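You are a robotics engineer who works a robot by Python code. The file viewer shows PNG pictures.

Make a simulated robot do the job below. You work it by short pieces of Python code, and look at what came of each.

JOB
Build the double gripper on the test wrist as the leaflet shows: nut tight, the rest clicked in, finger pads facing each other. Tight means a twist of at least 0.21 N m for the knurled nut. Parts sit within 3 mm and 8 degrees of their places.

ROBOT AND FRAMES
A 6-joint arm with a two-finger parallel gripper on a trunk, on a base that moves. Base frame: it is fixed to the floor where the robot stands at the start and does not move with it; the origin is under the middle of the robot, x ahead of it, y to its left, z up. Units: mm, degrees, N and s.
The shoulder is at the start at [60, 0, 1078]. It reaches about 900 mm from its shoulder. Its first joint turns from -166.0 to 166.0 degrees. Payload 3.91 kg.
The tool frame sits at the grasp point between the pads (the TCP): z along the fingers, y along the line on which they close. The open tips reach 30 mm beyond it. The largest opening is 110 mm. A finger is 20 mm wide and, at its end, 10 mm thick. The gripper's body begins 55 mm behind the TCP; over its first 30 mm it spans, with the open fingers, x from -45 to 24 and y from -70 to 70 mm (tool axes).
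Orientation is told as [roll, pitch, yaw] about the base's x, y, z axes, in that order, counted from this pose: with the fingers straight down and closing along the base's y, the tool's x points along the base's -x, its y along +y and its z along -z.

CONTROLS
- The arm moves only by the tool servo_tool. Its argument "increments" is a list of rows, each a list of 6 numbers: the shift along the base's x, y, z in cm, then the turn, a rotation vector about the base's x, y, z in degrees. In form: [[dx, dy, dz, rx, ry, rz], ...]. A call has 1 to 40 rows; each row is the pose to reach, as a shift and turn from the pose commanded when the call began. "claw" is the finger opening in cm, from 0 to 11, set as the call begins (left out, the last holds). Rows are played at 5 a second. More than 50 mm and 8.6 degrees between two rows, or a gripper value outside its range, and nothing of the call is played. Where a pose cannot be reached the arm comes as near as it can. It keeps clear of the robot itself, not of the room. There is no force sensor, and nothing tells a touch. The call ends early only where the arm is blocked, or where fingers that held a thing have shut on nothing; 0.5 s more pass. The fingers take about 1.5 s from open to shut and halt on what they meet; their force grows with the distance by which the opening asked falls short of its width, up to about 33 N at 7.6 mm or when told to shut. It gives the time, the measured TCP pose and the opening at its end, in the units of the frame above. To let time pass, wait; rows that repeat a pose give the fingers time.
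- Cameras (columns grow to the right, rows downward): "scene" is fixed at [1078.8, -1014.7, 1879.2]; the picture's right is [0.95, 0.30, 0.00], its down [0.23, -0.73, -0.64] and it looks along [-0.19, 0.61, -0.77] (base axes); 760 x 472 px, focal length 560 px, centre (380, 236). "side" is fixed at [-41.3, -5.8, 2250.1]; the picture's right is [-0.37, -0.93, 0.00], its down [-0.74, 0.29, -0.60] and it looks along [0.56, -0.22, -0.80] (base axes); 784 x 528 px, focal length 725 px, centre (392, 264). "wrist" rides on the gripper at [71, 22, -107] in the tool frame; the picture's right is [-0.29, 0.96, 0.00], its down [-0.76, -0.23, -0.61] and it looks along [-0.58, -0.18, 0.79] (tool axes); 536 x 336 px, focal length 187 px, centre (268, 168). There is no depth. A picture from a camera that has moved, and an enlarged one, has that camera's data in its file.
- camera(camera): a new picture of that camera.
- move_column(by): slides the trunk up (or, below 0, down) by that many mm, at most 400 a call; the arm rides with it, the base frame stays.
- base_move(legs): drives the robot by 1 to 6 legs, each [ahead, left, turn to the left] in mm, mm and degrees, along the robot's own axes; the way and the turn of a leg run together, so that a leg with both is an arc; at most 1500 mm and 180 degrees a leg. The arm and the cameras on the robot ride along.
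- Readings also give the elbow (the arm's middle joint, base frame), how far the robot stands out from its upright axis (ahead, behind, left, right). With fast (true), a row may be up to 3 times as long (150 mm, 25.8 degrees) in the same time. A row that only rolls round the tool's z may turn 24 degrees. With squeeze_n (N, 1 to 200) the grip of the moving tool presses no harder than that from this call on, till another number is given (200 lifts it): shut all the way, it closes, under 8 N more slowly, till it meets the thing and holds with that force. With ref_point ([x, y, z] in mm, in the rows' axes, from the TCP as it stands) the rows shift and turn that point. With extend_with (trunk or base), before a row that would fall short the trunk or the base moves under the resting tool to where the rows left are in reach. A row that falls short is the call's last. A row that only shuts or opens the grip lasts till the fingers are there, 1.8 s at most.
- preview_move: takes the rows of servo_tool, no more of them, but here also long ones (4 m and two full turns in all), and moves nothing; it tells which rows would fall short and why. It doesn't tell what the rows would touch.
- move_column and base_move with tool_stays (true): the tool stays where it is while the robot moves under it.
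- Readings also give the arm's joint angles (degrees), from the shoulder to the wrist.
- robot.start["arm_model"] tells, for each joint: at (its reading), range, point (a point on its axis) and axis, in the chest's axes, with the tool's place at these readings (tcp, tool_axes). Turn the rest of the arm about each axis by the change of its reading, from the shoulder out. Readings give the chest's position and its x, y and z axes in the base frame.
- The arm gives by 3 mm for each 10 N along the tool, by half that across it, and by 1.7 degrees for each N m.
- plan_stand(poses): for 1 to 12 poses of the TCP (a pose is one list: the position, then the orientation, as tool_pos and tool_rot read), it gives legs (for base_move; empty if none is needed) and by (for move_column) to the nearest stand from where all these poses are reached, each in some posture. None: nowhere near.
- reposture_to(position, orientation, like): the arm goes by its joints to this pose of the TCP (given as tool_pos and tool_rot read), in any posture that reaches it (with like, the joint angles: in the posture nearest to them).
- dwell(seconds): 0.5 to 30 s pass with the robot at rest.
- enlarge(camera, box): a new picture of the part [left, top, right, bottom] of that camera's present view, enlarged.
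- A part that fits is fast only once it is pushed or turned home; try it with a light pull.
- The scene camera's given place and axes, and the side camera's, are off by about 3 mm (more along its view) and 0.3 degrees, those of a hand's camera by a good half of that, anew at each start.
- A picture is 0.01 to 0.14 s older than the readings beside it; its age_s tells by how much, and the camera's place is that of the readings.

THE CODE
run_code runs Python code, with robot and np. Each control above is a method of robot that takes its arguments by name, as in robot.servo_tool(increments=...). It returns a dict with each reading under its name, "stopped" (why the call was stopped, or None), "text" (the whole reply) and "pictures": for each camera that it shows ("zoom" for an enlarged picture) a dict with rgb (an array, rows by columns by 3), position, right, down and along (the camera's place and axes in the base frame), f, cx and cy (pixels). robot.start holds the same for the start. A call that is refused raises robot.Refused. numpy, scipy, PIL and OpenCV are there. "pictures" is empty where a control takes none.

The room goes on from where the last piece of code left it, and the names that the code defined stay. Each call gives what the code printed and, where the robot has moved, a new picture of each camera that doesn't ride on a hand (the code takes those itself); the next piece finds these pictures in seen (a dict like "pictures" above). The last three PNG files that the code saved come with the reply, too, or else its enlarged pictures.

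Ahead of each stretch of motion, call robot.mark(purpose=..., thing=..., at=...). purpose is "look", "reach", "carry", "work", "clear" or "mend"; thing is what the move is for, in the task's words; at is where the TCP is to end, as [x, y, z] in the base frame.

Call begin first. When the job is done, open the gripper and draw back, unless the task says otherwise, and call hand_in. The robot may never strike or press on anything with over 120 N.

Request:
begin()

```text
The code runs in /workdir/runs/start0.
time_s: 0.0
tool_pos: [203.0, -261.9, 1224.3]
tool_rot: [0.0, 0.0, 0.0]
gripper_width: 110.3
joint angles: [61.5, -1.4, 0.0, 88.4, 0.0, 93.0, -61.5]
elbow: [40.5, 33.5, 1439.0]
trunk travel left (down, up): [-518.0, 72.0]
robot x, y, heading: [-3.4, 2.1, 0.1]
stands out: [296.0, 296.0, 296.0, 332.0]
chest position: [-0.6, 0.8, 1078.6]
chest axes: [[1.0, 0.0, 0.0001], [0.0, 1.0, -0.0001], [-0.0001, 0.0001, 1.0]]
at 0 s; pictures: scene, side
```

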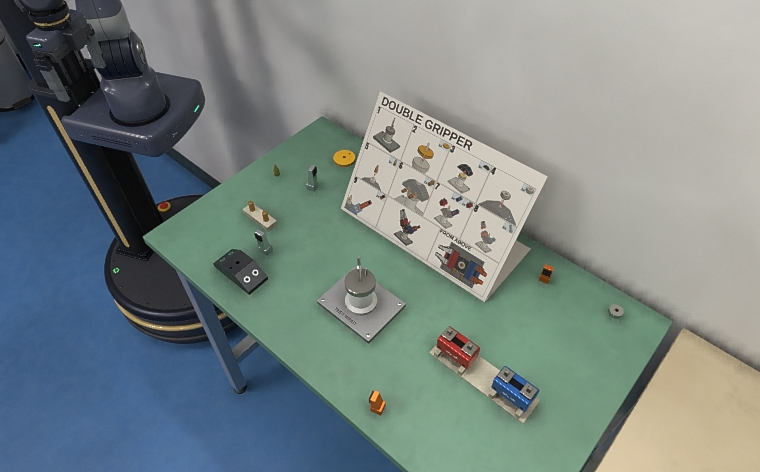

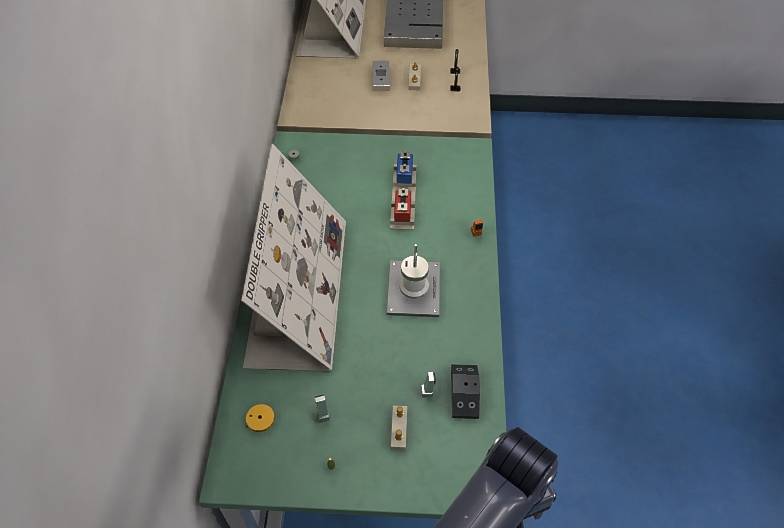

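```python
from PIL import Image
import os, json
print(robot.start.keys())
print(robot.start['arm_model'])
def zoom(cam, box, name=None):
    r=robot.enlarge(camera=cam, box=box)
    p=r['pictures']['zoom']
    if name: Image.fromarray(p['rgb']).save(name)
    return p
p=zoom('scene',[335,85,555,305],'leaf.png')
print(p['rgb'].shape, {k:v for k,v in p.items() if k!='rgb'})
```

```text
dict_keys(['stopped', 'text', 'time_s', 'tool_pos', 'tool_rot', 'gripper_width', 'joint angles', 'elbow', 'trunk travel left (down, up)', 'robot x, y, heading', 'stands out', 'chest position', 'chest axes', 'pictures', 'arm_model'])
{'at': [61.48, -1.43, 0.0, 88.38, 0.0, 93.05, -61.48], 'range': [[-164.0, 164.0], [-84.0, 118.0], [0.0, 0.0], [2.0, 152.0], [-164.0, 164.0], [-115.0, 115.0], [-172.0, 172.0]], 'point': [[60.1, -0.1, -165.5], [60.1, -0.1, 0.2], [58.8, 2.3, 109.3], [41.5, 34.2, 363.3], [93.5, -61.6, 339.0], [202.5, -262.0, 351.2], [202.5, -262.0, 281.2]], 'axis': [[-0.0001, 0.0001, -1.0], [0.8786, 0.4775, 0.0], [0.0, 0.0, 0.0], [0.8786, 0.4775, 0.0], [0.4768, -0.8774, 0.0531], [0.8786, 0.4775, -0.0001], [-0.0001, 0.0, -1.0]], 'slides': [False, False, False, False, False, False, False], 'tcp': [202.4, -262.0, 146.2], 'tool_axes': [[-1.0, 0.0, 0.0001], [0.0, 1.0, 0.0], [-0.0001, 0.0, -1.0]]}
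(472, 760, 3) {'position': array([ 1078.8, -1014.7,  1879.2]), 'right': array([0.9548, 0.2972, 0.    ]), 'down': array([ 0.2283, -0.7333, -0.6405]), 'along': array([-0.1904,  0.6115, -0.768 ]), 'f': 1202.3, 'cx': 240.5, 'cy': 324.0, 'age_s': 0.046}
at 0 s; pictures: leaf.png
```

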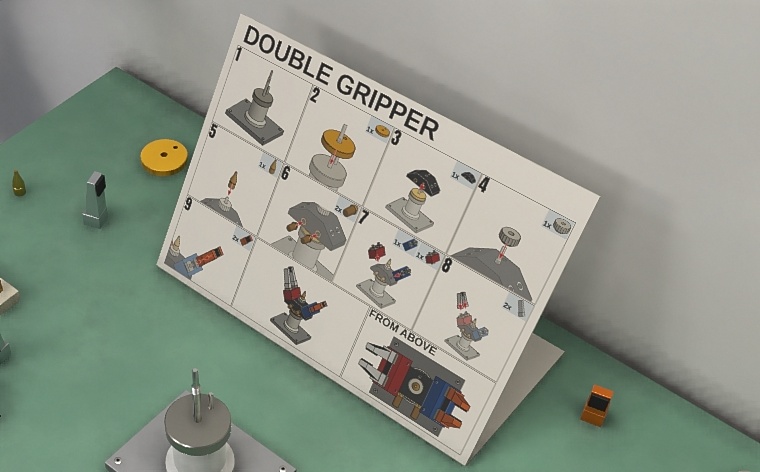

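```python
def zc(cam, cx, cy, z=6, name=None):
    W,H=(760,472) if cam=='scene' else ((784,528) if cam=='side' else (536,336))
    w=W/z; h=H/z
    l=min(max(cx-w/2,0),W-w); t=min(max(cy-h/2,0),H-h)
    return zoom(cam,[l,t,l+w,t+h],name)
zc('scene',405,145,6,'a.png');zc('scene',485,190,6,'b.png');zc('scene',390,190,6,'c.png');
```

```text
at 0 s; pictures: a.png, b.png, c.png
```

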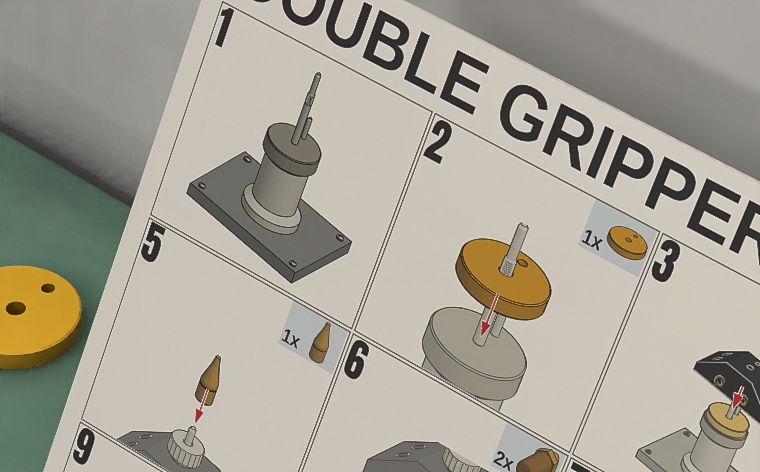

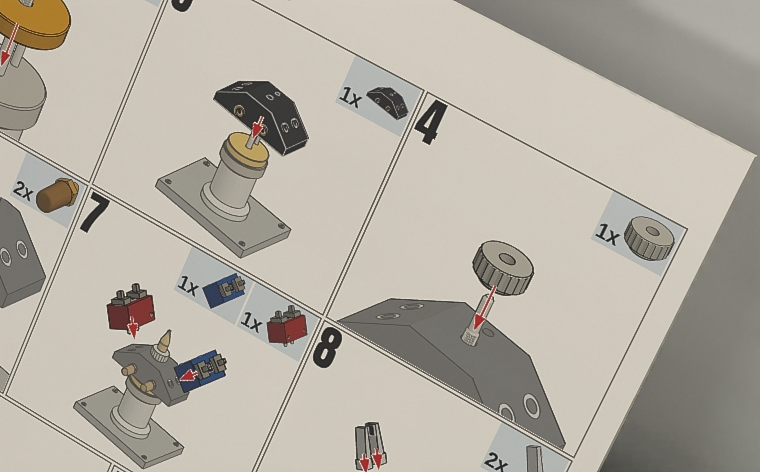

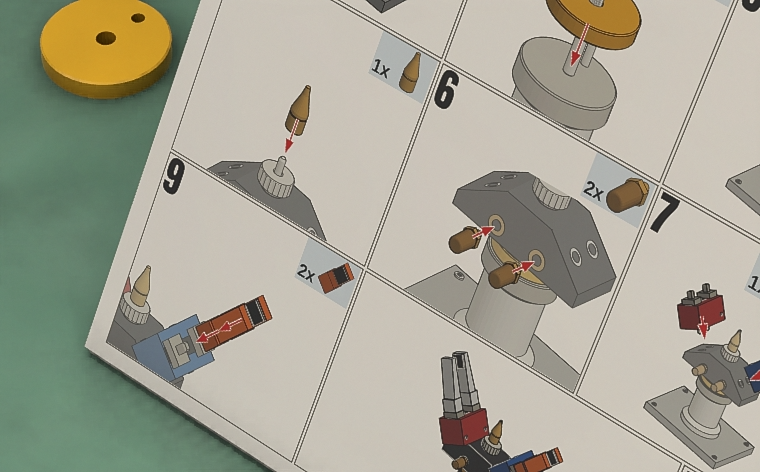

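```python
zc('scene',415,230,6,'a.png');zc('scene',470,262,6,'b.png');zc('scene',470,220,6,'c.png');
```

```text
at 0 s; pictures: a.png, b.png, c.png
```

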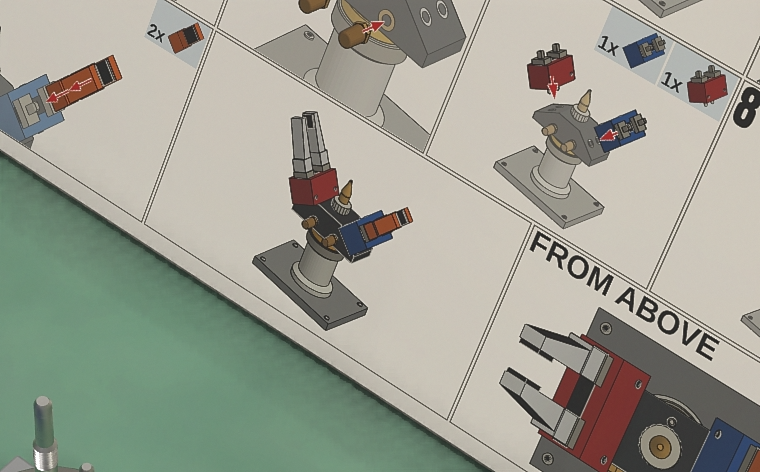

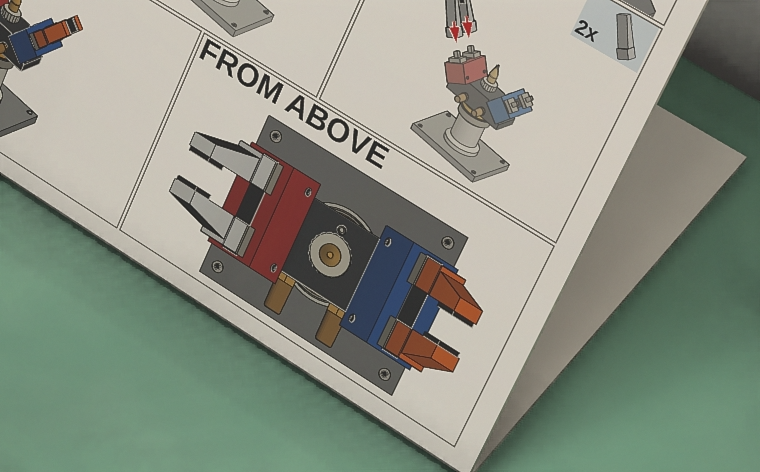

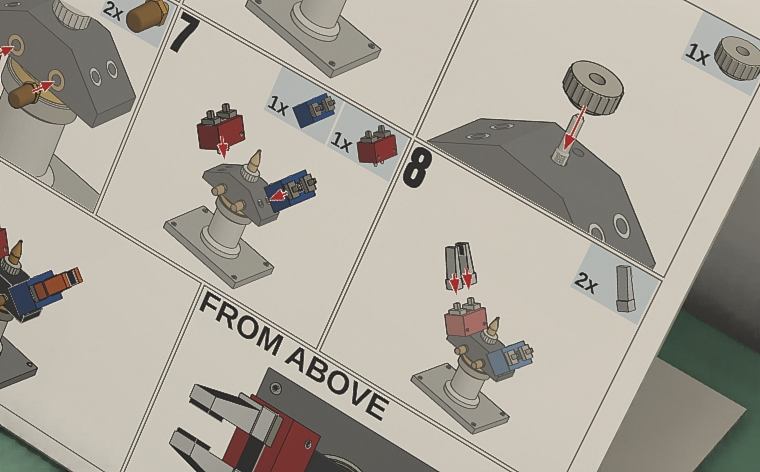

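```python
zc('scene',360,296,6,'a.png');zc('scene',250,255,6,'b.png');zc('scene',310,175,6,'c.png');
```

```text
at 0 s; pictures: a.png, b.png, c.png
```

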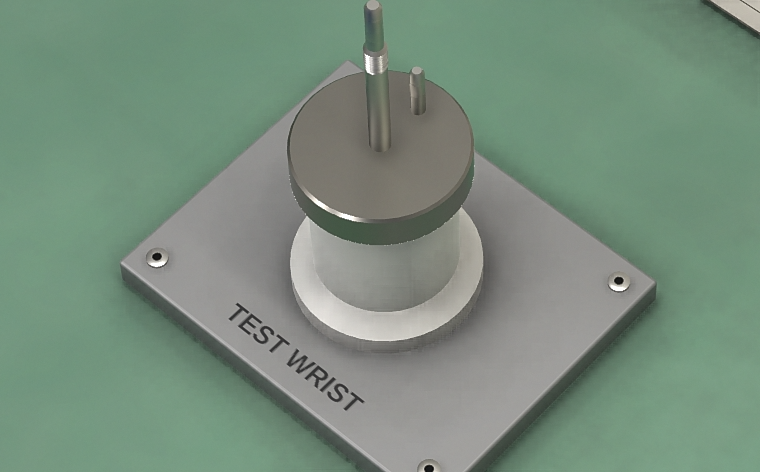

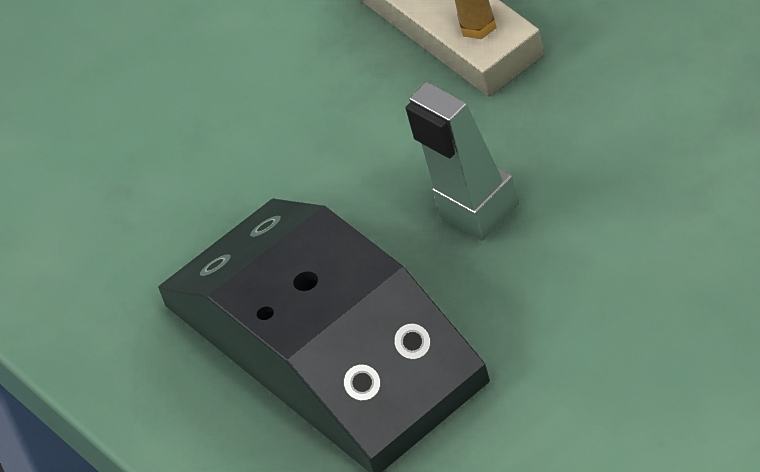

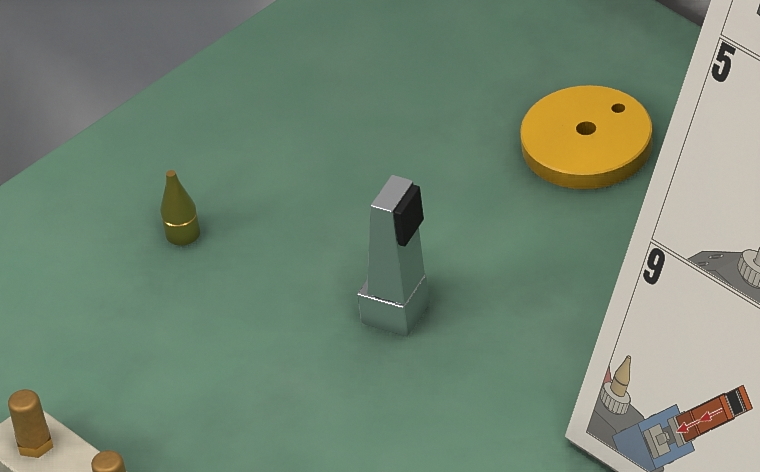

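```python
zc('scene',487,372,5,'a.png');zc('scene',580,295,6,'b.png');zc('scene',378,400,6,'c.png');
```

```text
at 0 s; pictures: a.png, b.png, c.png
```

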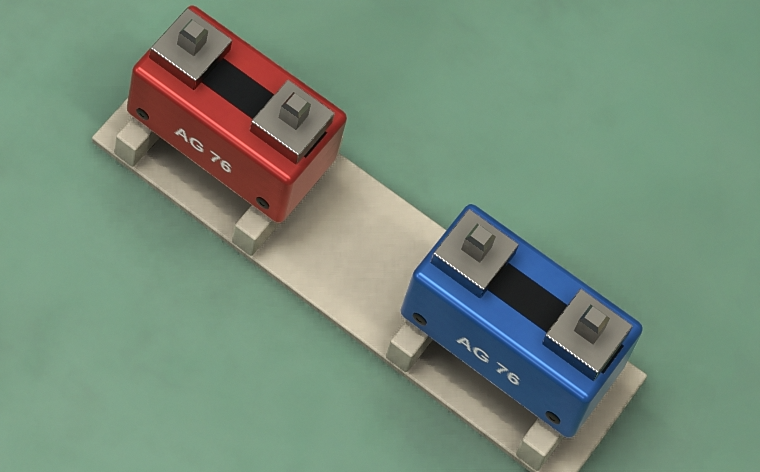

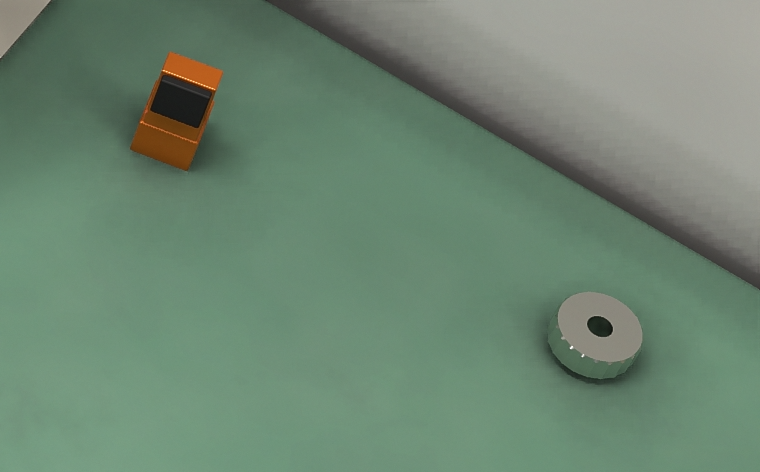

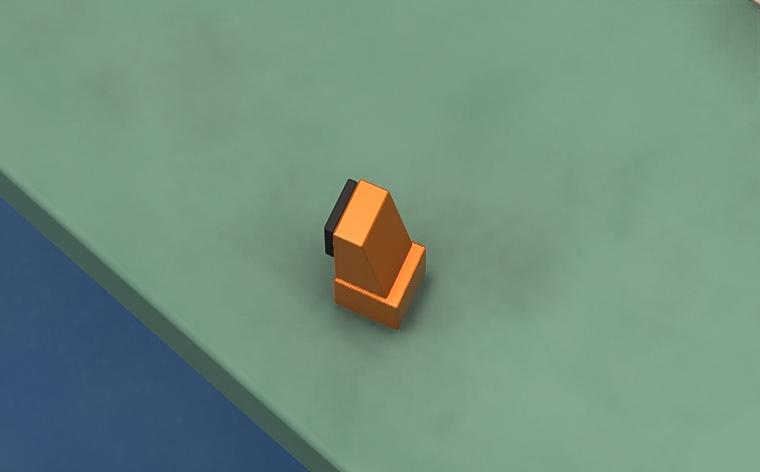

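```python
zc('side',414,280,6,'a.png');zc('side',438,402,6,'b.png');zc('side',298,430,6,'c.png');
```

```text
at 0 s; pictures: a.png, b.png, c.png
```

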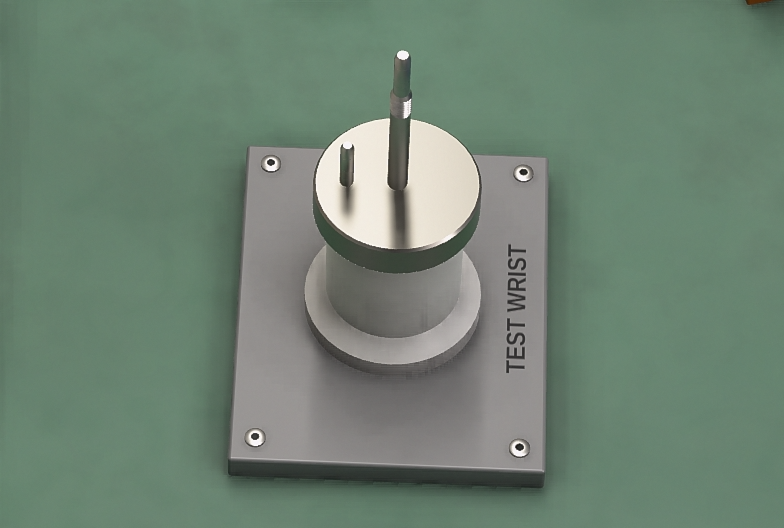

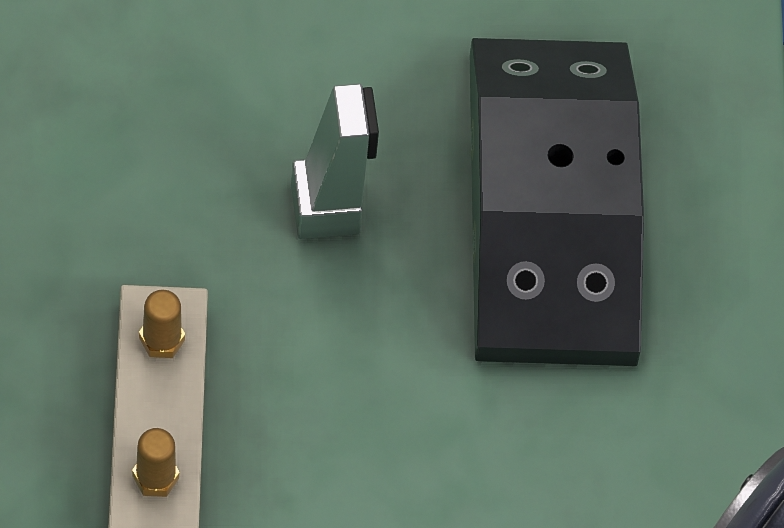

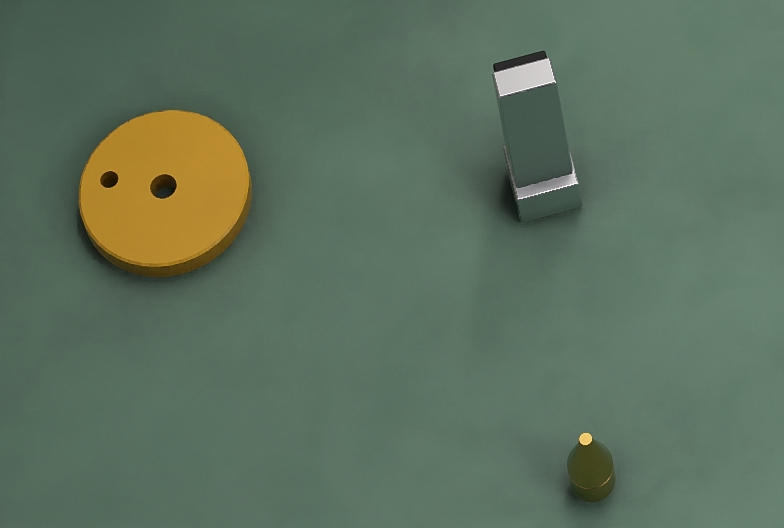

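```python
zc('side',435,195,6,'a.png');zc('side',300,170,6,'b.png');zc('scene',262,215,8,'c.png');
```

```text
at 0 s; pictures: a.png, b.png, c.png
```

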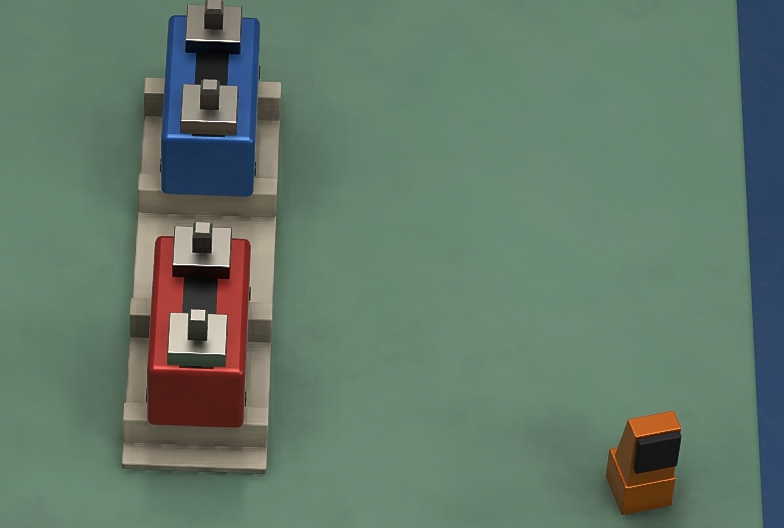

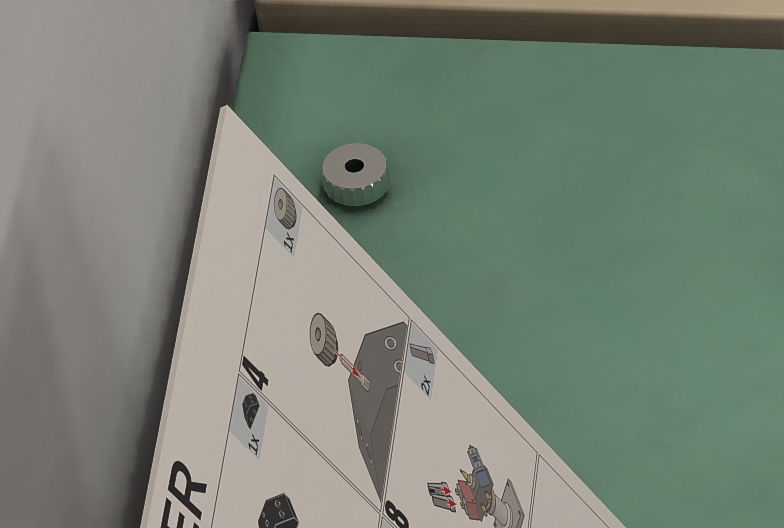

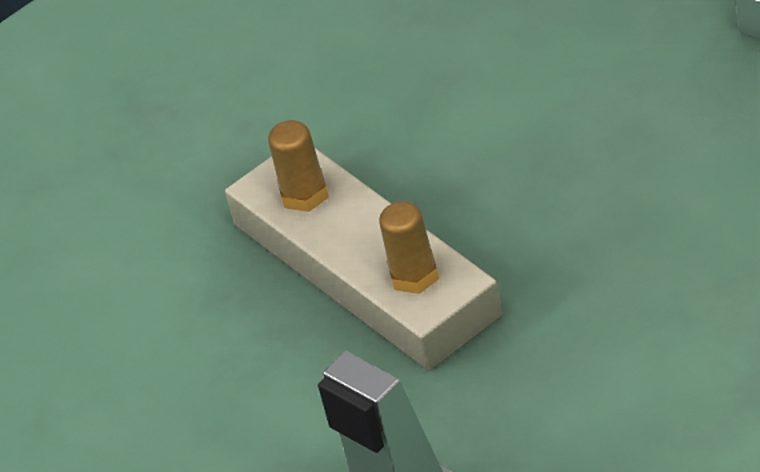

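```python
import pickle
Z={}
Z['s_w']=zc('scene',360,296,6);Z['s_ad']=zc('scene',250,255,6);Z['s_d']=zc('scene',310,175,6)
Z['s_g']=zc('scene',487,372,5);Z['s_n']=zc('scene',580,295,6);Z['s_o']=zc('scene',378,400,6)
Z['d_w']=zc('side',414,280,6);Z['d_ad']=zc('side',438,402,6);Z['d_d']=zc('side',298,430,6)
Z['d_g']=zc('side',435,195,6);Z['d_n']=zc('side',300,170,6);Z['s_sil']=zc('scene',262,215,8)
Z['s']=robot.start['pictures']['scene'];Z['d']=robot.start['pictures']['side']
def axes(p):
    R=np.array([p['right'],p['down'],p['along']],float).T
    u,s,vt=np.linalg.svd(R); return u@vt
def ray(p,uv):
    d=axes(p)@np.array([(uv[0]-p['cx'])/p['f'],(uv[1]-p['cy'])/p['f'],1.])
    return np.array(p['position'],float), d/np.linalg.norm(d)
def proj(p,X):
    c=(np.asarray(X,float)-np.array(p['position']))@axes(p)
    return np.stack([p['cx']+p['f']*c[...,0]/c[...,2],p['cy']+p['f']*c[...,1]/c[...,2]],-1)
def onz(p,uv,z):
    o,d=ray(p,uv); return o+d*(z-o[2])/d[2]
def tri(*obs):
    A=np.zeros((3,3));b=np.zeros(3);rs=[]
    for p,uv in obs:
        o,d=ray(p,uv);M=np.eye(3)-np.outer(d,d);A+=M;b+=M@o;rs.append((o,M))
    X=np.linalg.solve(A,b)
    return X,[float(np.linalg.norm(M@(X-o))) for o,M in rs]
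np.set_printoptions(precision=2,suppress=True,linewidth=150)
pairs={
'stud_top':(('s_w',(373,4)),('d_w',(403,55))),
'pin_top':(('s_w',(417,70)),('d_w',(347.5,146))),
'screwA':(('s_w',(157,257)),('d_w',(519.5,447))),
'screwB':(('s_w',(619,280.5)),('d_w',(271,162))),
'screwC':(('s_w',(428.5,468)),('d_w',(523.5,172))),
'ad_c':(('s_ad',(305.5,281)),('d_ad',(560.5,155.5))),
'ad_p':(('s_ad',(265,313)),('d_ad',(615.5,157))),
'ad_h1':(('s_ad',(412.5,341)),('d_ad',(520,67.5))),
'ad_h2':(('s_ad',(362,382)),('d_ad',(588,69.5))),
'ad_h3':(('s_ad',(265,226)),('d_ad',(525.5,280))),
'ad_h4':(('s_ad',(215,265)),('d_ad',(596,282.5))),
'disc_c':(('s_d',(586,128)),('d_d',(163,186))),
'disc_p':(('s_d',(618,108)),('d_d',(109,179))),
'noz_tip':(('s_d',(171,173)),('d_d',(585.5,439))),
'nut':(('s_n',(600,326)),('d_n',(354.5,165.5))),
'red1':(('s_g',(194,29)),('d_g',(198,315))),
'red2':(('s_g',(296,102)),('d_g',(203,228))),
'blue1':(('s_g',(480,235)),('d_g',(209.5,85))),
'blue2':(('s_g',(595,316)),('d_g',(214,4))),
'g1top':(('s_ad',(438,101)),('d_ad',(351,110))),
'g2top':(('s_d',(392,193)),('d_d',(524.5,77))),
'o1top':(('s_o',(361,213)),('d_g',(654,423))),
}
P0={}
for k,(a,b) in pairs.items():
    X,e=tri((Z[a[0]],a[1]),(Z[b[0]],b[1]));P0[k]=X;print(k,X,np.round(e,2))
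print(Z['s_w']['cx'],Z['s_w']['cy'],Z['s_w']['f'],{k:v for k,v in Z['d'].items() if k!='rgb'})
w=robot.camera(camera='wrist');Image.fromarray(w['pictures']['wrist']['rgb']).save('a.png');print(w['text'])
print({k:v for k,v in w['pictures']['wrist'].items() if k!='rgb'})
```

```text
stud_top [ 843.63 -404.92 1030.94] [3.36 3.36]
pin_top [ 851.37 -387.44  976.19] [3.51 3.51]
screwA [ 764.48 -423.75  877.31] [3.42 3.42]
screwB [ 923.45 -385.68  878.52] [3.69 3.69]
screwC [ 882.58 -476.51  878.11] [3.7 3.7]
ad_c [ 559.91 -403.36  901.86] [3.08 3.08]
ad_p [ 552.45 -420.76  901.81] [3.07 3.07]
ad_h1 [ 602.46 -408.48  888.81] [3.2 3.2]
ad_h2 [ 592.95 -430.46  888.76] [3.2 3.2]
ad_h3 [ 526.98 -376.2   888.79] [2.94 2.94]
ad_h4 [ 517.5  -398.18  888.54] [3.06 3.06]
disc_c [657.62  13.24 875.46] [2.82 2.82]
disc_p [666.81  29.7  875.53] [2.78 2.78]
noz_tip [509.38 -90.73 900.21] [2.79 2.79]
nut [1359.23 -270.57  882.94] [4.29 4.29]
red1 [1040.91 -454.78  939.05] [3.79 3.79]
red2 [1084.25 -474.3   939.3 ] [3.97 3.97]
blue1 [1158.85 -507.55  939.24] [3.8 3.8]
blue2 [1202.57 -527.1   939.9 ] [4.07 4.07]
g1top [ 586.65 -334.81  935.21] [3.01 3.01]
g2top [ 620.86 -109.28  936.31] [2.88 2.88]
o1top [ 940.4  -612.22  913.65] [3.63 3.63]
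500.1 -124.2 3364.1 {'position': array([ -41.3,   -5.8, 2250.1]), 'right': array([-0.37, -0.93,  0.  ]), 'down': array([-0.74,  0.29, -0.6 ]), 'along': array([ 0.56, -0.22, -0.8 ]), 'f': 725.3, 'cx': 392.0, 'cy': 264.0, 'age_s': 0.049}
taken
{'position': array([ 130.5, -240.9, 1330.8]), 'right': array([ 0.29,  0.96, -0.  ]), 'down': array([ 0.76, -0.23,  0.61]), 'along': array([ 0.58, -0.18, -0.79]), 'f': 187.3, 'cx': 268.0, 'cy': 168.0, 'age_s': 0.038}
at 0 s; pictures: a.png
```

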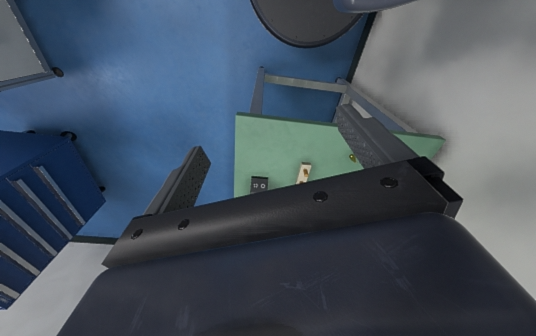

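```python
np.set_printoptions(precision=4)
print({k:v for k,v in Z['d'].items() if k!='rgb'})
print({k:v for k,v in w['pictures']['wrist'].items() if k!='rgb'})
np.set_printoptions(precision=2)
Z['s_r1']=zc('scene',130,85,2.8,'a.png');Z['s_r2']=zc('scene',190,280,2.0,'b.png');Z['d_r']=zc('side',490,470,4,'c.png')
for k,uv in {'front_left':(144,238),'back_left':(322,117),'back_right':(672,322),'front_mid':(410,471)}.items():
    print(k,onz(Z['s'],uv,866))
for k,uv in {'back_left':(200,503),'back_right':(278,131),'front_right':(491,138),'front':(505,420)}.items():
    print(k,onz(Z['d'],uv,866))
```

```text
{'position': array([ -41.3,   -5.8, 2250.1]), 'right': array([-0.3653, -0.9309,  0.    ]), 'down': array([-0.744 ,  0.292 , -0.6011]), 'along': array([ 0.5595, -0.2196, -0.7992]), 'f': 725.3, 'cx': 392.0, 'cy': 264.0, 'age_s': 0.049}
{'position': array([ 130.5, -240.9, 1330.8]), 'right': array([ 0.2899,  0.9571, -0.0003]), 'down': array([ 0.7605, -0.2301,  0.6073]), 'along': array([ 0.5811, -0.1763, -0.7946]), 'f': 187.3, 'cx': 268.0, 'cy': 168.0, 'age_s': 0.038}
front_left [ 300.55 -378.42  866.  ]
back_left [537.45 165.99 866.  ]
back_right [1478.99 -249.94  866.  ]
front_mid [1036.24 -701.98  866.  ]
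back_left [529.22 164.97 866.  ]
back_right [1472.11 -260.55  866.  ]
front_right [1231.45 -797.4   866.  ]
front [ 469.39 -455.72  866.  ]
at 0 s; pictures: a.png, b.png, c.png
```

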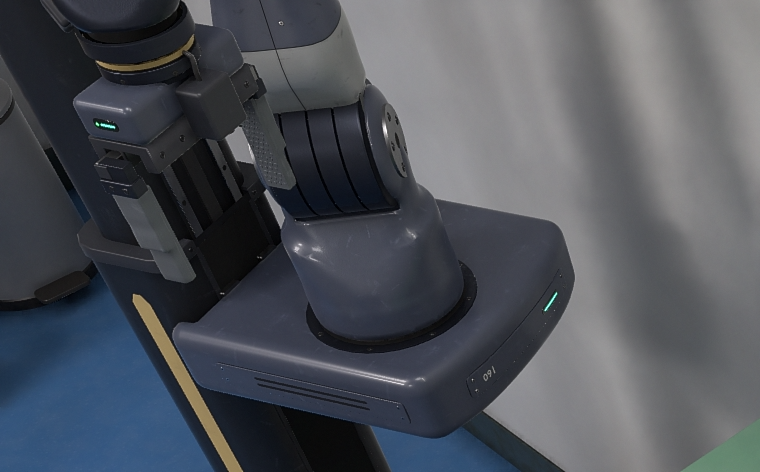

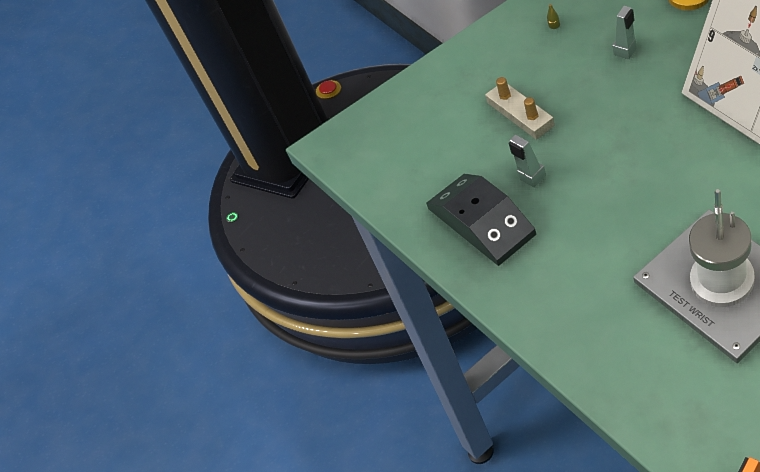

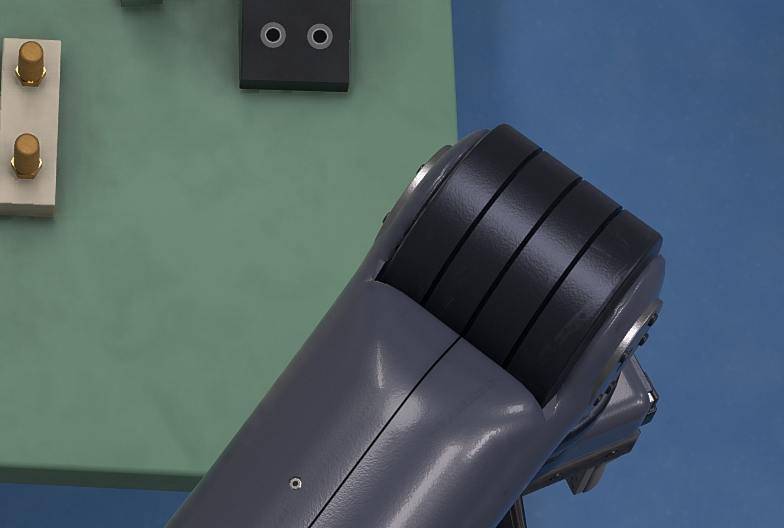

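```python
from scipy.spatial.transform import Rotation as Rot
from scipy.optimize import least_squares
for uv in [(422,388),(565,240),(180,335),(510,315)]:
    print(onz(Z['s_r1'],uv,913))
AM=robot.start['arm_model']
J_at=np.array(AM['at']);J_pt=np.array(AM['point']);J_ax=np.array(AM['axis']);J_rg=np.array(AM['range'])
TCP0=np.array(AM['tcp']);TA0=np.array(AM['tool_axes']).T
IDX=[0,1,3,4,5,6]
def fk(q,allp=False):
    R=np.eye(3);t=np.zeros(3);pts=[]
    for i in IDX:
        a=J_ax[i]/np.linalg.norm(J_ax[i])
        Ri=Rot.from_rotvec(a*np.radians(q[i]-J_at[i])).as_matrix()
        pts.append(R@J_pt[i]+t)
        t=t+R@(J_pt[i]-Ri@J_pt[i]);R=R@Ri
    if allp: return pts+[R@TCP0+t]
    return R@TCP0+t,R@TA0
R0=np.diag([-1.,1,-1])
def rpy2R(r): return Rot.from_euler('xyz',r,degrees=True).as_matrix()@R0
def R2rpy(R): return Rot.from_matrix(R@R0.T).as_euler('xyz',degrees=True)
def Rz(a): return Rot.from_euler('z',a,degrees=True).as_matrix()
def Rax(ax,a): 
    ax=np.asarray(ax,float);return Rot.from_rotvec(ax/np.linalg.norm(ax)*np.radians(a)).as_matrix()
print(fk([0,0,0,0,0,0,0]),fk([0,0,0,0,0,0,0],True))
a=P0['screwC']-P0['screwA'];b=P0['screwB']-P0['screwC']
print(np.degrees(np.arctan2(a[1],a[0])),np.degrees(np.arctan2(b[1],b[0]))-90,np.linalg.norm(a),np.linalg.norm(b))
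TH=-24.15
RT=Rz(TH);OT=np.array([843.8,-404.8,0])
def toT(X): return (np.asarray(X)-OT)@RT
def frT(X): return np.asarray(X,float)@RT.T+OT
for k,v in P0.items(): print(k,toT(v))
for X in [[300.55,-378.42,866],[533,165.5,866],[1475,-255,866],[1231,-797,866],[0,0,0]]: print(toT(X))
for k,(a,b) in {'TL':((380,92.5),(240,298)),'TR':((547,176.5),(272,143.5)),'BL':((341,208),(331,369)),'BR':((485,301.5),(346,220))}.items():
    X,e=tri((Z['s'],a),(Z['d'],b));print(k,toT(X),e)
print('o2',toT(onz(Z['s_n'],(192,71),914)))
print('leg',toT(onz(Z['s_r2'],(482,458),0)))
```

```text
[ 167.12 -108.8   913.  ]
[180.85 138.67 913.  ]
[ -99.44 -110.    913.  ]
[189.92  12.41 913.  ]
(array([ 60.23,  -0.18, 905.17]), array([[ 1., -0.,  0.],
       [ 0.,  1., -0.],
       [-0.,  0.,  1.]])) [array([  60.1,   -0.1, -165.5]), array([60.09, -0.12,  0.2 ]), array([ 30.14,  -0.14, 364.16]), array([ 60.2 ,  -0.21, 471.72]), array([ 60.14,  -0.17, 700.17]), array([ 60.14,  -0.17, 770.17]), array([ 60.23,  -0.18, 905.17])]
-24.072357018831482 -24.22773474260798 129.3520199201358 99.60031008391437
stud_top [  -0.11   -0.18 1030.94]
pin_top [ -0.2   18.93 976.19]
screwA [-64.62 -49.74 877.31]
screwB [ 64.86  50.03 878.52]
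screwC [ 64.73 -49.57 878.11]
ad_c [-259.63 -114.83  901.86]
ad_p [-259.32 -133.76  901.81]
ad_h1 [-218.72 -102.1   888.81]
ad_h2 [-218.39 -126.05  888.76]
ad_h3 [-300.79 -103.52  888.79]
ad_h4 [-300.46 -127.46  888.54]
disc_c [-340.92  305.28  875.46]
disc_p [-339.26  324.06  875.53]
noz_tip [-433.64  149.76  900.21]
nut [415.4  333.36 882.94]
red1 [200.3   35.04 939.05]
red2 [247.84  34.96 939.3 ]
blue1 [329.52  35.14 939.24]
blue2 [377.4   35.19 939.9 ]
g1top [-263.28  -41.35  935.21]
g2top [-324.33  178.44  936.31]
o1top [ 173.01 -149.75  913.65]
[-506.5  -198.19  866.  ]
[-516.92  393.23  866.  ]
[514.67 394.93 866.  ]
[ 513.77 -199.46  866.  ]
[-935.56   24.15    0.  ]
TL [-223.37  320.07 1130.04] [1.6194448607362657, 1.6194448607364256]
TR [ 191.71  324.48 1131.64] [2.839430991061741, 2.8394309910616613]
BL [-222.3   170.36  872.49] [2.1585843785563457, 2.158584378556142]
BR [196.06 175.05 875.11] [3.747201534020924, 3.7472015340208658]
o2 [260.27 316.27 914.  ]
leg [-469.04 -148.8     0.  ]
at 0 s; pictures: none, as the robot has not moved
```

```python
W0=w['pictures']['wrist']
for uv in [(67,137),(102,189),(58,75)]: print(toT(onz(W0,uv,0)))
def RTool(yawT,lean_ax=None,lean=0):
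    # tool rotation in the base frame; yawT counted in the table frame
    R=Rz(yawT)@R0
    if lean_ax is not None: R=Rax(lean_ax,lean)@R
    return RT@R
def pose6(pT,R): return [float(x) for x in list(frT(pT))+list(R2rpy(R))]
for poses in ([pose6([-341,305,897],RTool(90)),pose6([0,0,1080],RTool(90)),pose6([-260,-115,900],RTool(0))],[pose6([415,333,900],RTool(90))]):
    r=robot.plan_stand(poses=poses);print(r['text'])
Z['w0a']=zc('wrist',185,180,4,'a.png');Z['w0b']=zc('wrist',370,130,4,'b.png');zc('scene',300,410,2.5,'c.png');
```

```text
[  186.86 -1636.15     0.  ]
[  754.3  -1591.69     0.  ]
[ -288.55 -1460.67     0.  ]
legs: [[600.0, -600.0, 0.0], [0.0, 0.0, 60.0]]
by: -200.0
legs: [[900.0, -600.0, 0.0], [0.0, 0.0, 90.0]]
by: -200.0
at 0 s; pictures: scene, side, a.png, b.png, c.png
```

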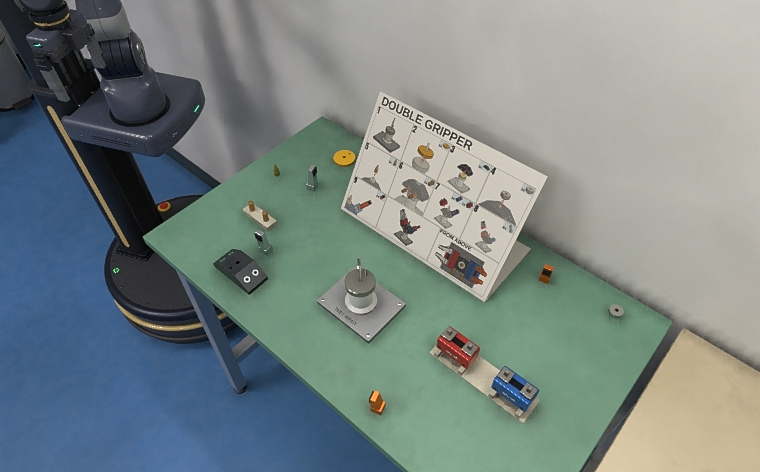

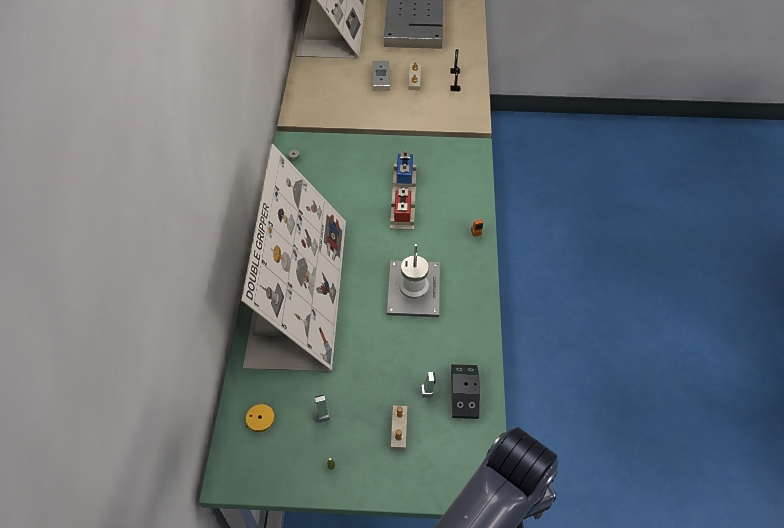

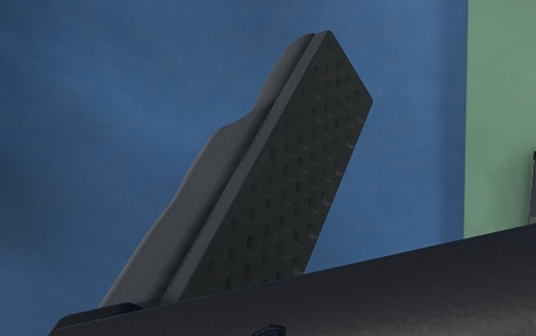

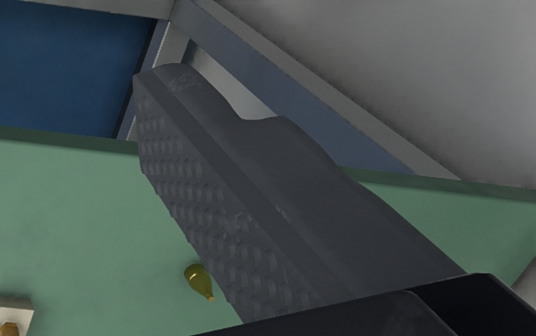

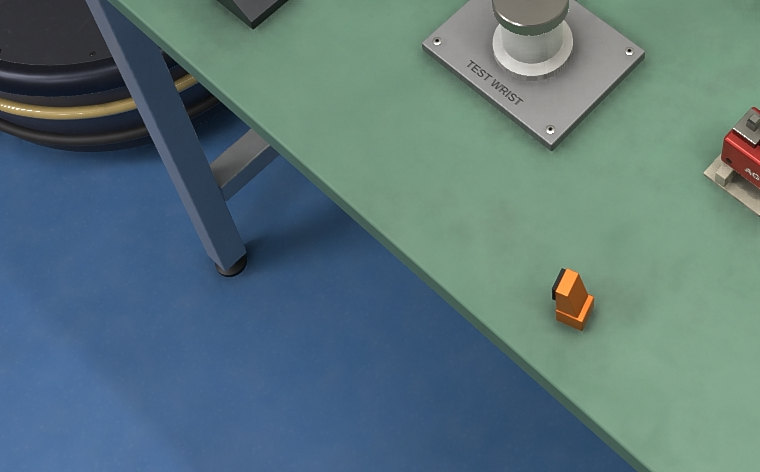

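```python
import cv2
from scipy import ndimage as ndi
from PIL import ImageDraw
ST=dict(cmd_p=np.array([202.4,-262.0,1224.2]),cmd_R=R0.copy(),last=robot.start)
LOG=[]
def rv(R): return np.degrees(Rot.from_matrix(R).as_rotvec())
def slerp(Ra,Rb,t): return Rot.from_rotvec(Rot.from_matrix(Rb@Ra.T).as_rotvec()*t).as_matrix()@Ra
def lerp(a,b,t): return (a[0]+(b[0]-a[0])*t,slerp(a[1],b[1],t))
def plan(wps,step=42.,astep=7.5,blend=35.,ease=2.0):
    # wps: list of (position in the table frame, tool rotation in the base frame or None)
    K=[(ST['cmd_p'].copy(),ST['cmd_R'].copy())]
    for p,R in wps: K.append((frT(p),K[-1][1] if R is None else R))
    D=[K[0]];cur=K[0]
    for i in range(1,len(K)):
        if i<len(K)-1:
            l0=max(np.linalg.norm(K[i][0]-K[i-1][0]),1e-6);l1=max(np.linalg.norm(K[i+1][0]-K[i][0]),1e-6)
            a=lerp(K[i],K[i-1],min(blend/l0,.45));b=lerp(K[i],K[i+1],min(blend/l1,.45))
            D+=[lerp(cur,a,t) for t in np.linspace(0,1,30)[1:]]
            D+=[lerp(lerp(a,K[i],t),lerp(K[i],b,t),t) for t in np.linspace(0,1,20)[1:]];cur=b
        else: D+=[lerp(cur,K[i],t) for t in np.linspace(0,1,30)[1:]]
    s=[0]
    for a,b in zip(D[:-1],D[1:]): s.append(s[-1]+max(np.linalg.norm(b[0]-a[0])/step,np.linalg.norm(rv(b[1]@a[1].T))/astep,1e-9))
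    s=np.array(s);L=s[-1];n=1
    while True:
        k=np.arange(n);v=np.minimum(1,np.minimum(k+1,n-k)/(ease+1))
        if v.sum()>=L-1e-9: break
        n+=1
    out=[]
    for x in np.cumsum(v)/v.sum()*L:
        j=min(np.searchsorted(s,x),len(s)-1);j=max(j,1);out.append(lerp(D[j-1],D[j],min(1,(x-s[j-1])/(s[j]-s[j-1]))))
    return out
def rows_of(path): return [[float(x) for x in list((p-ST['cmd_p'])/10)+list(rv(R@ST['cmd_R'].T))] for p,R in path]
def ik(p,R,q0,chest=None):
    if chest is None: cp=np.array(ST['last']['chest position']);cR=np.array(ST['last']['chest axes']).T
    else: cp,cR=chest
    pl=cR.T@(p-cp);Rl=cR.T@R
    def f(x):
        q=np.zeros(7);q[IDX]=x;a,B=fk(q);return np.r_[a-pl,3*rv(B@Rl.T)]
    s=least_squares(f,np.array(q0,float)[IDX]);q=np.zeros(7);q[IDX]=s.x
    return q,float(np.linalg.norm(s.fun))
def check(path,every=3,q=None,chest=None,pv=True):
    if q is None: q=np.array(ST['last']['joint angles'])
    for i,(p,R) in enumerate(path):
        q,e=ik(p,R,q,chest);bad=np.any((q<J_rg[:,0]-1e-6)|(q>J_rg[:,1]+1e-6)) or e>.5
        if i%every==0 or i==len(path)-1 or bad: print(i,np.round(toT(p)),np.round(q[IDX]),'BAD %.1f'%e if bad else '')
    if pv: print(robot.preview_move(increments=rows_of(path[:40]))['text'])
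    return q
def report(r):
    ST['last']=r
    p=np.array(r['tool_pos']);R=rpy2R(r['tool_rot'])
    LOG.append(dict(cmd_p=ST['cmd_p'].copy(),cmd_R=ST['cmd_R'].copy(),r={k:v for k,v in r.items() if k!='pictures'}))
    print('#%d t=%.1f'%(len(LOG)-1,r['time_s']),'at',toT(p),'err',(p-ST['cmd_p'])@RT,'rot',rv(R@ST['cmd_R'].T)@RT,'w',r['gripper_width'],'q',r['joint angles'],'STOP '+str(r['stopped']) if r['stopped'] else '')
def play(path,**kw):
    for i in range(0,len(path),40):
        seg=path[i:i+40]
        r=robot.servo_tool(increments=rows_of(seg),**kw)
        ST['cmd_p'],ST['cmd_R']=seg[-1][0].copy(),seg[-1][1].copy()
        report(r)
        if r['stopped']: print(r['text']);raise RuntimeError('stopped')
    return r
def move(wps,step=42.,astep=7.5,blend=35.,ease=2.0,**kw): return play(plan(wps,step,astep,blend,ease),**kw)
def grip(claw,**kw): return play([(ST['cmd_p'],ST['cmd_R'])],claw=claw,**kw)
def mark(purpose,thing,pT): robot.mark(purpose=purpose,thing=thing,at=[float(x) for x in frT(pT)])
def cam(c='wrist',name=None,key=None):
    p=robot.camera(camera=c)['pictures'][c];p['stop']=len(LOG)-1;p['cam']=c
    if name: Image.fromarray(p['rgb']).save(name)
    if key: Z[key]=p
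    return p
def look(c,pT,z=6,name=None,key=None):
    uv=proj(cam(c),frT(pT));p=zc(c,float(uv[0]),float(uv[1]),z,name);p['stop']=len(LOG)-1;p['cam']=c
    if key: Z[key]=p
    return p
for k,p in Z.items():
    p['cam']={'s':'scene','d':'side','w':'wrist'}[k[0]];p['stop']=-1
look('wrist',[-330,-60,890],6,'a.png','w0_ad');look('wrist',[-433,150,890],6,'b.png','w0_noz')
path=plan([([-341,305,985],RTool(85))]);check(path);
```

```text
0 [-636. -122. 1219.] [ 59.  -1.  89.   0.  92. -60.] 
3 [-579.  -38. 1173.] [ 40.   2.  94.   0.  84. -53.] 
6 [-514.   55. 1122.] [ 23.  13.  92.   0.  75. -49.] 
9 [-449.  149. 1070.] [ 11.  27.  83.   0.  70. -50.] 
12 [-384.  243. 1019.] [  3.  43.  66.   0.  70. -55.] 
15 [-341.  305.  985.] [ -1.  55.  50.   0.  74. -60.] 
every row is in reach
at 0 s; pictures: scene, side, a.png, b.png
```

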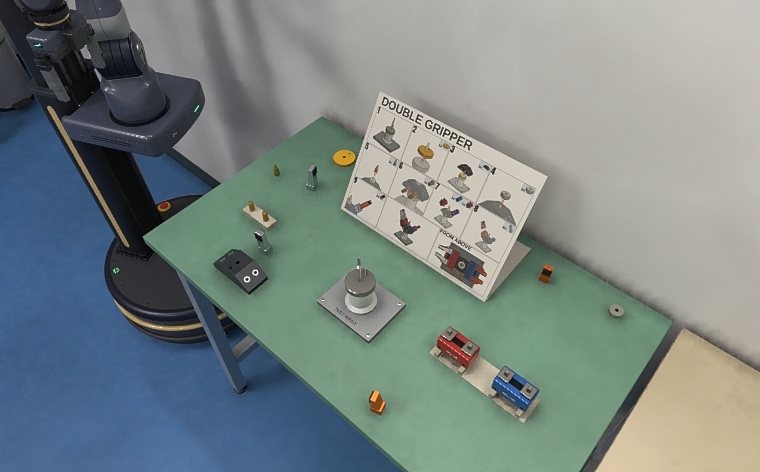

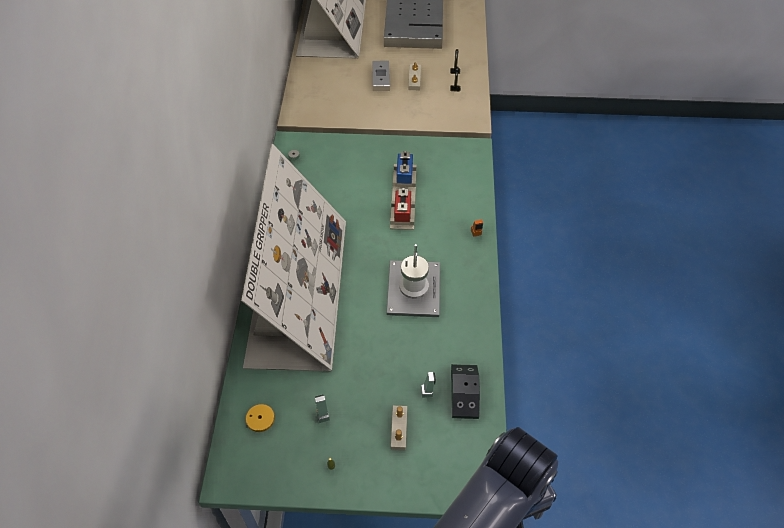

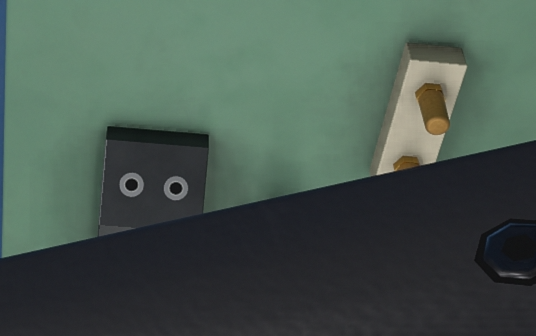

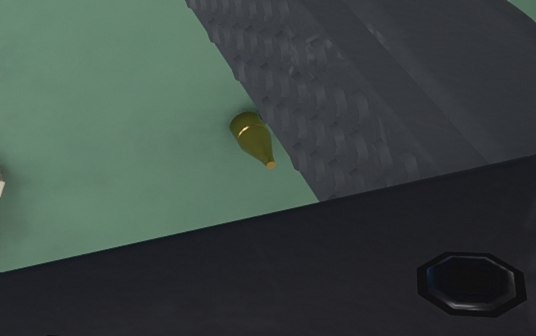

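```python
Z['w0_fl']=zc('wrist',200,160,6);Z['w0_fr']=zc('wrist',340,115,6)
for k in ('w0_fl','w0_fr'): Z[k]['cam']='wrist';Z[k]['stop']=-1
mark('reach','yellow disc',[-341,305,897])
r=move([([-341,305,965],RTool(85))],claw=8.0)
print(r['text'])
p=cam('wrist','a.png','w1');look('wrist',[-341,305,875],5,'b.png','w1_d');look('scene',[-341,305,950],4,'c.png','s1');look('side',[-341,305,950],4,None,'d1')
print(p['position'],np.round(p['right'],4))
```

```text
#0 t=3.9 at [-340.05  304.53  965.2 ] err [ 0.95 -0.47  0.2 ] rot [-0.3   0.03  0.05] w 80.0 q [-1.2, 56.6, 0.0, 51.5, -0.3, 72.0, -59.7] 
time_s: 3.9
tool_pos: [658.1, 12.2, 965.2]
tool_rot: [0.0, 0.3, 60.9]
gripper_width: 80.0
joint angles: [-1.2, 56.6, 0.0, 51.5, -0.3, 72.0, -59.7]
elbow: [348.5, 5.2, 1301.2]
joints allow a turn about the tool's z of: [230.0, -110.0]
trunk travel left (down, up): [-518.0, 72.0]
robot x, y, heading: [-3.4, 2.1, 0.1]
stands out: [719.0, 296.0, 296.0, 296.0]
chest position: [1.9, -0.5, 1078.4]
chest axes: [[1.0, 0.0, -0.0013], [0.0, 1.0, -0.0005], [0.0013, 0.0005, 1.0]]
[ 604.7  -40.  1071.4] [-0.7   0.72 -0.  ]
at 4 s; pictures: scene, side, a.png, b.png, c.png
```

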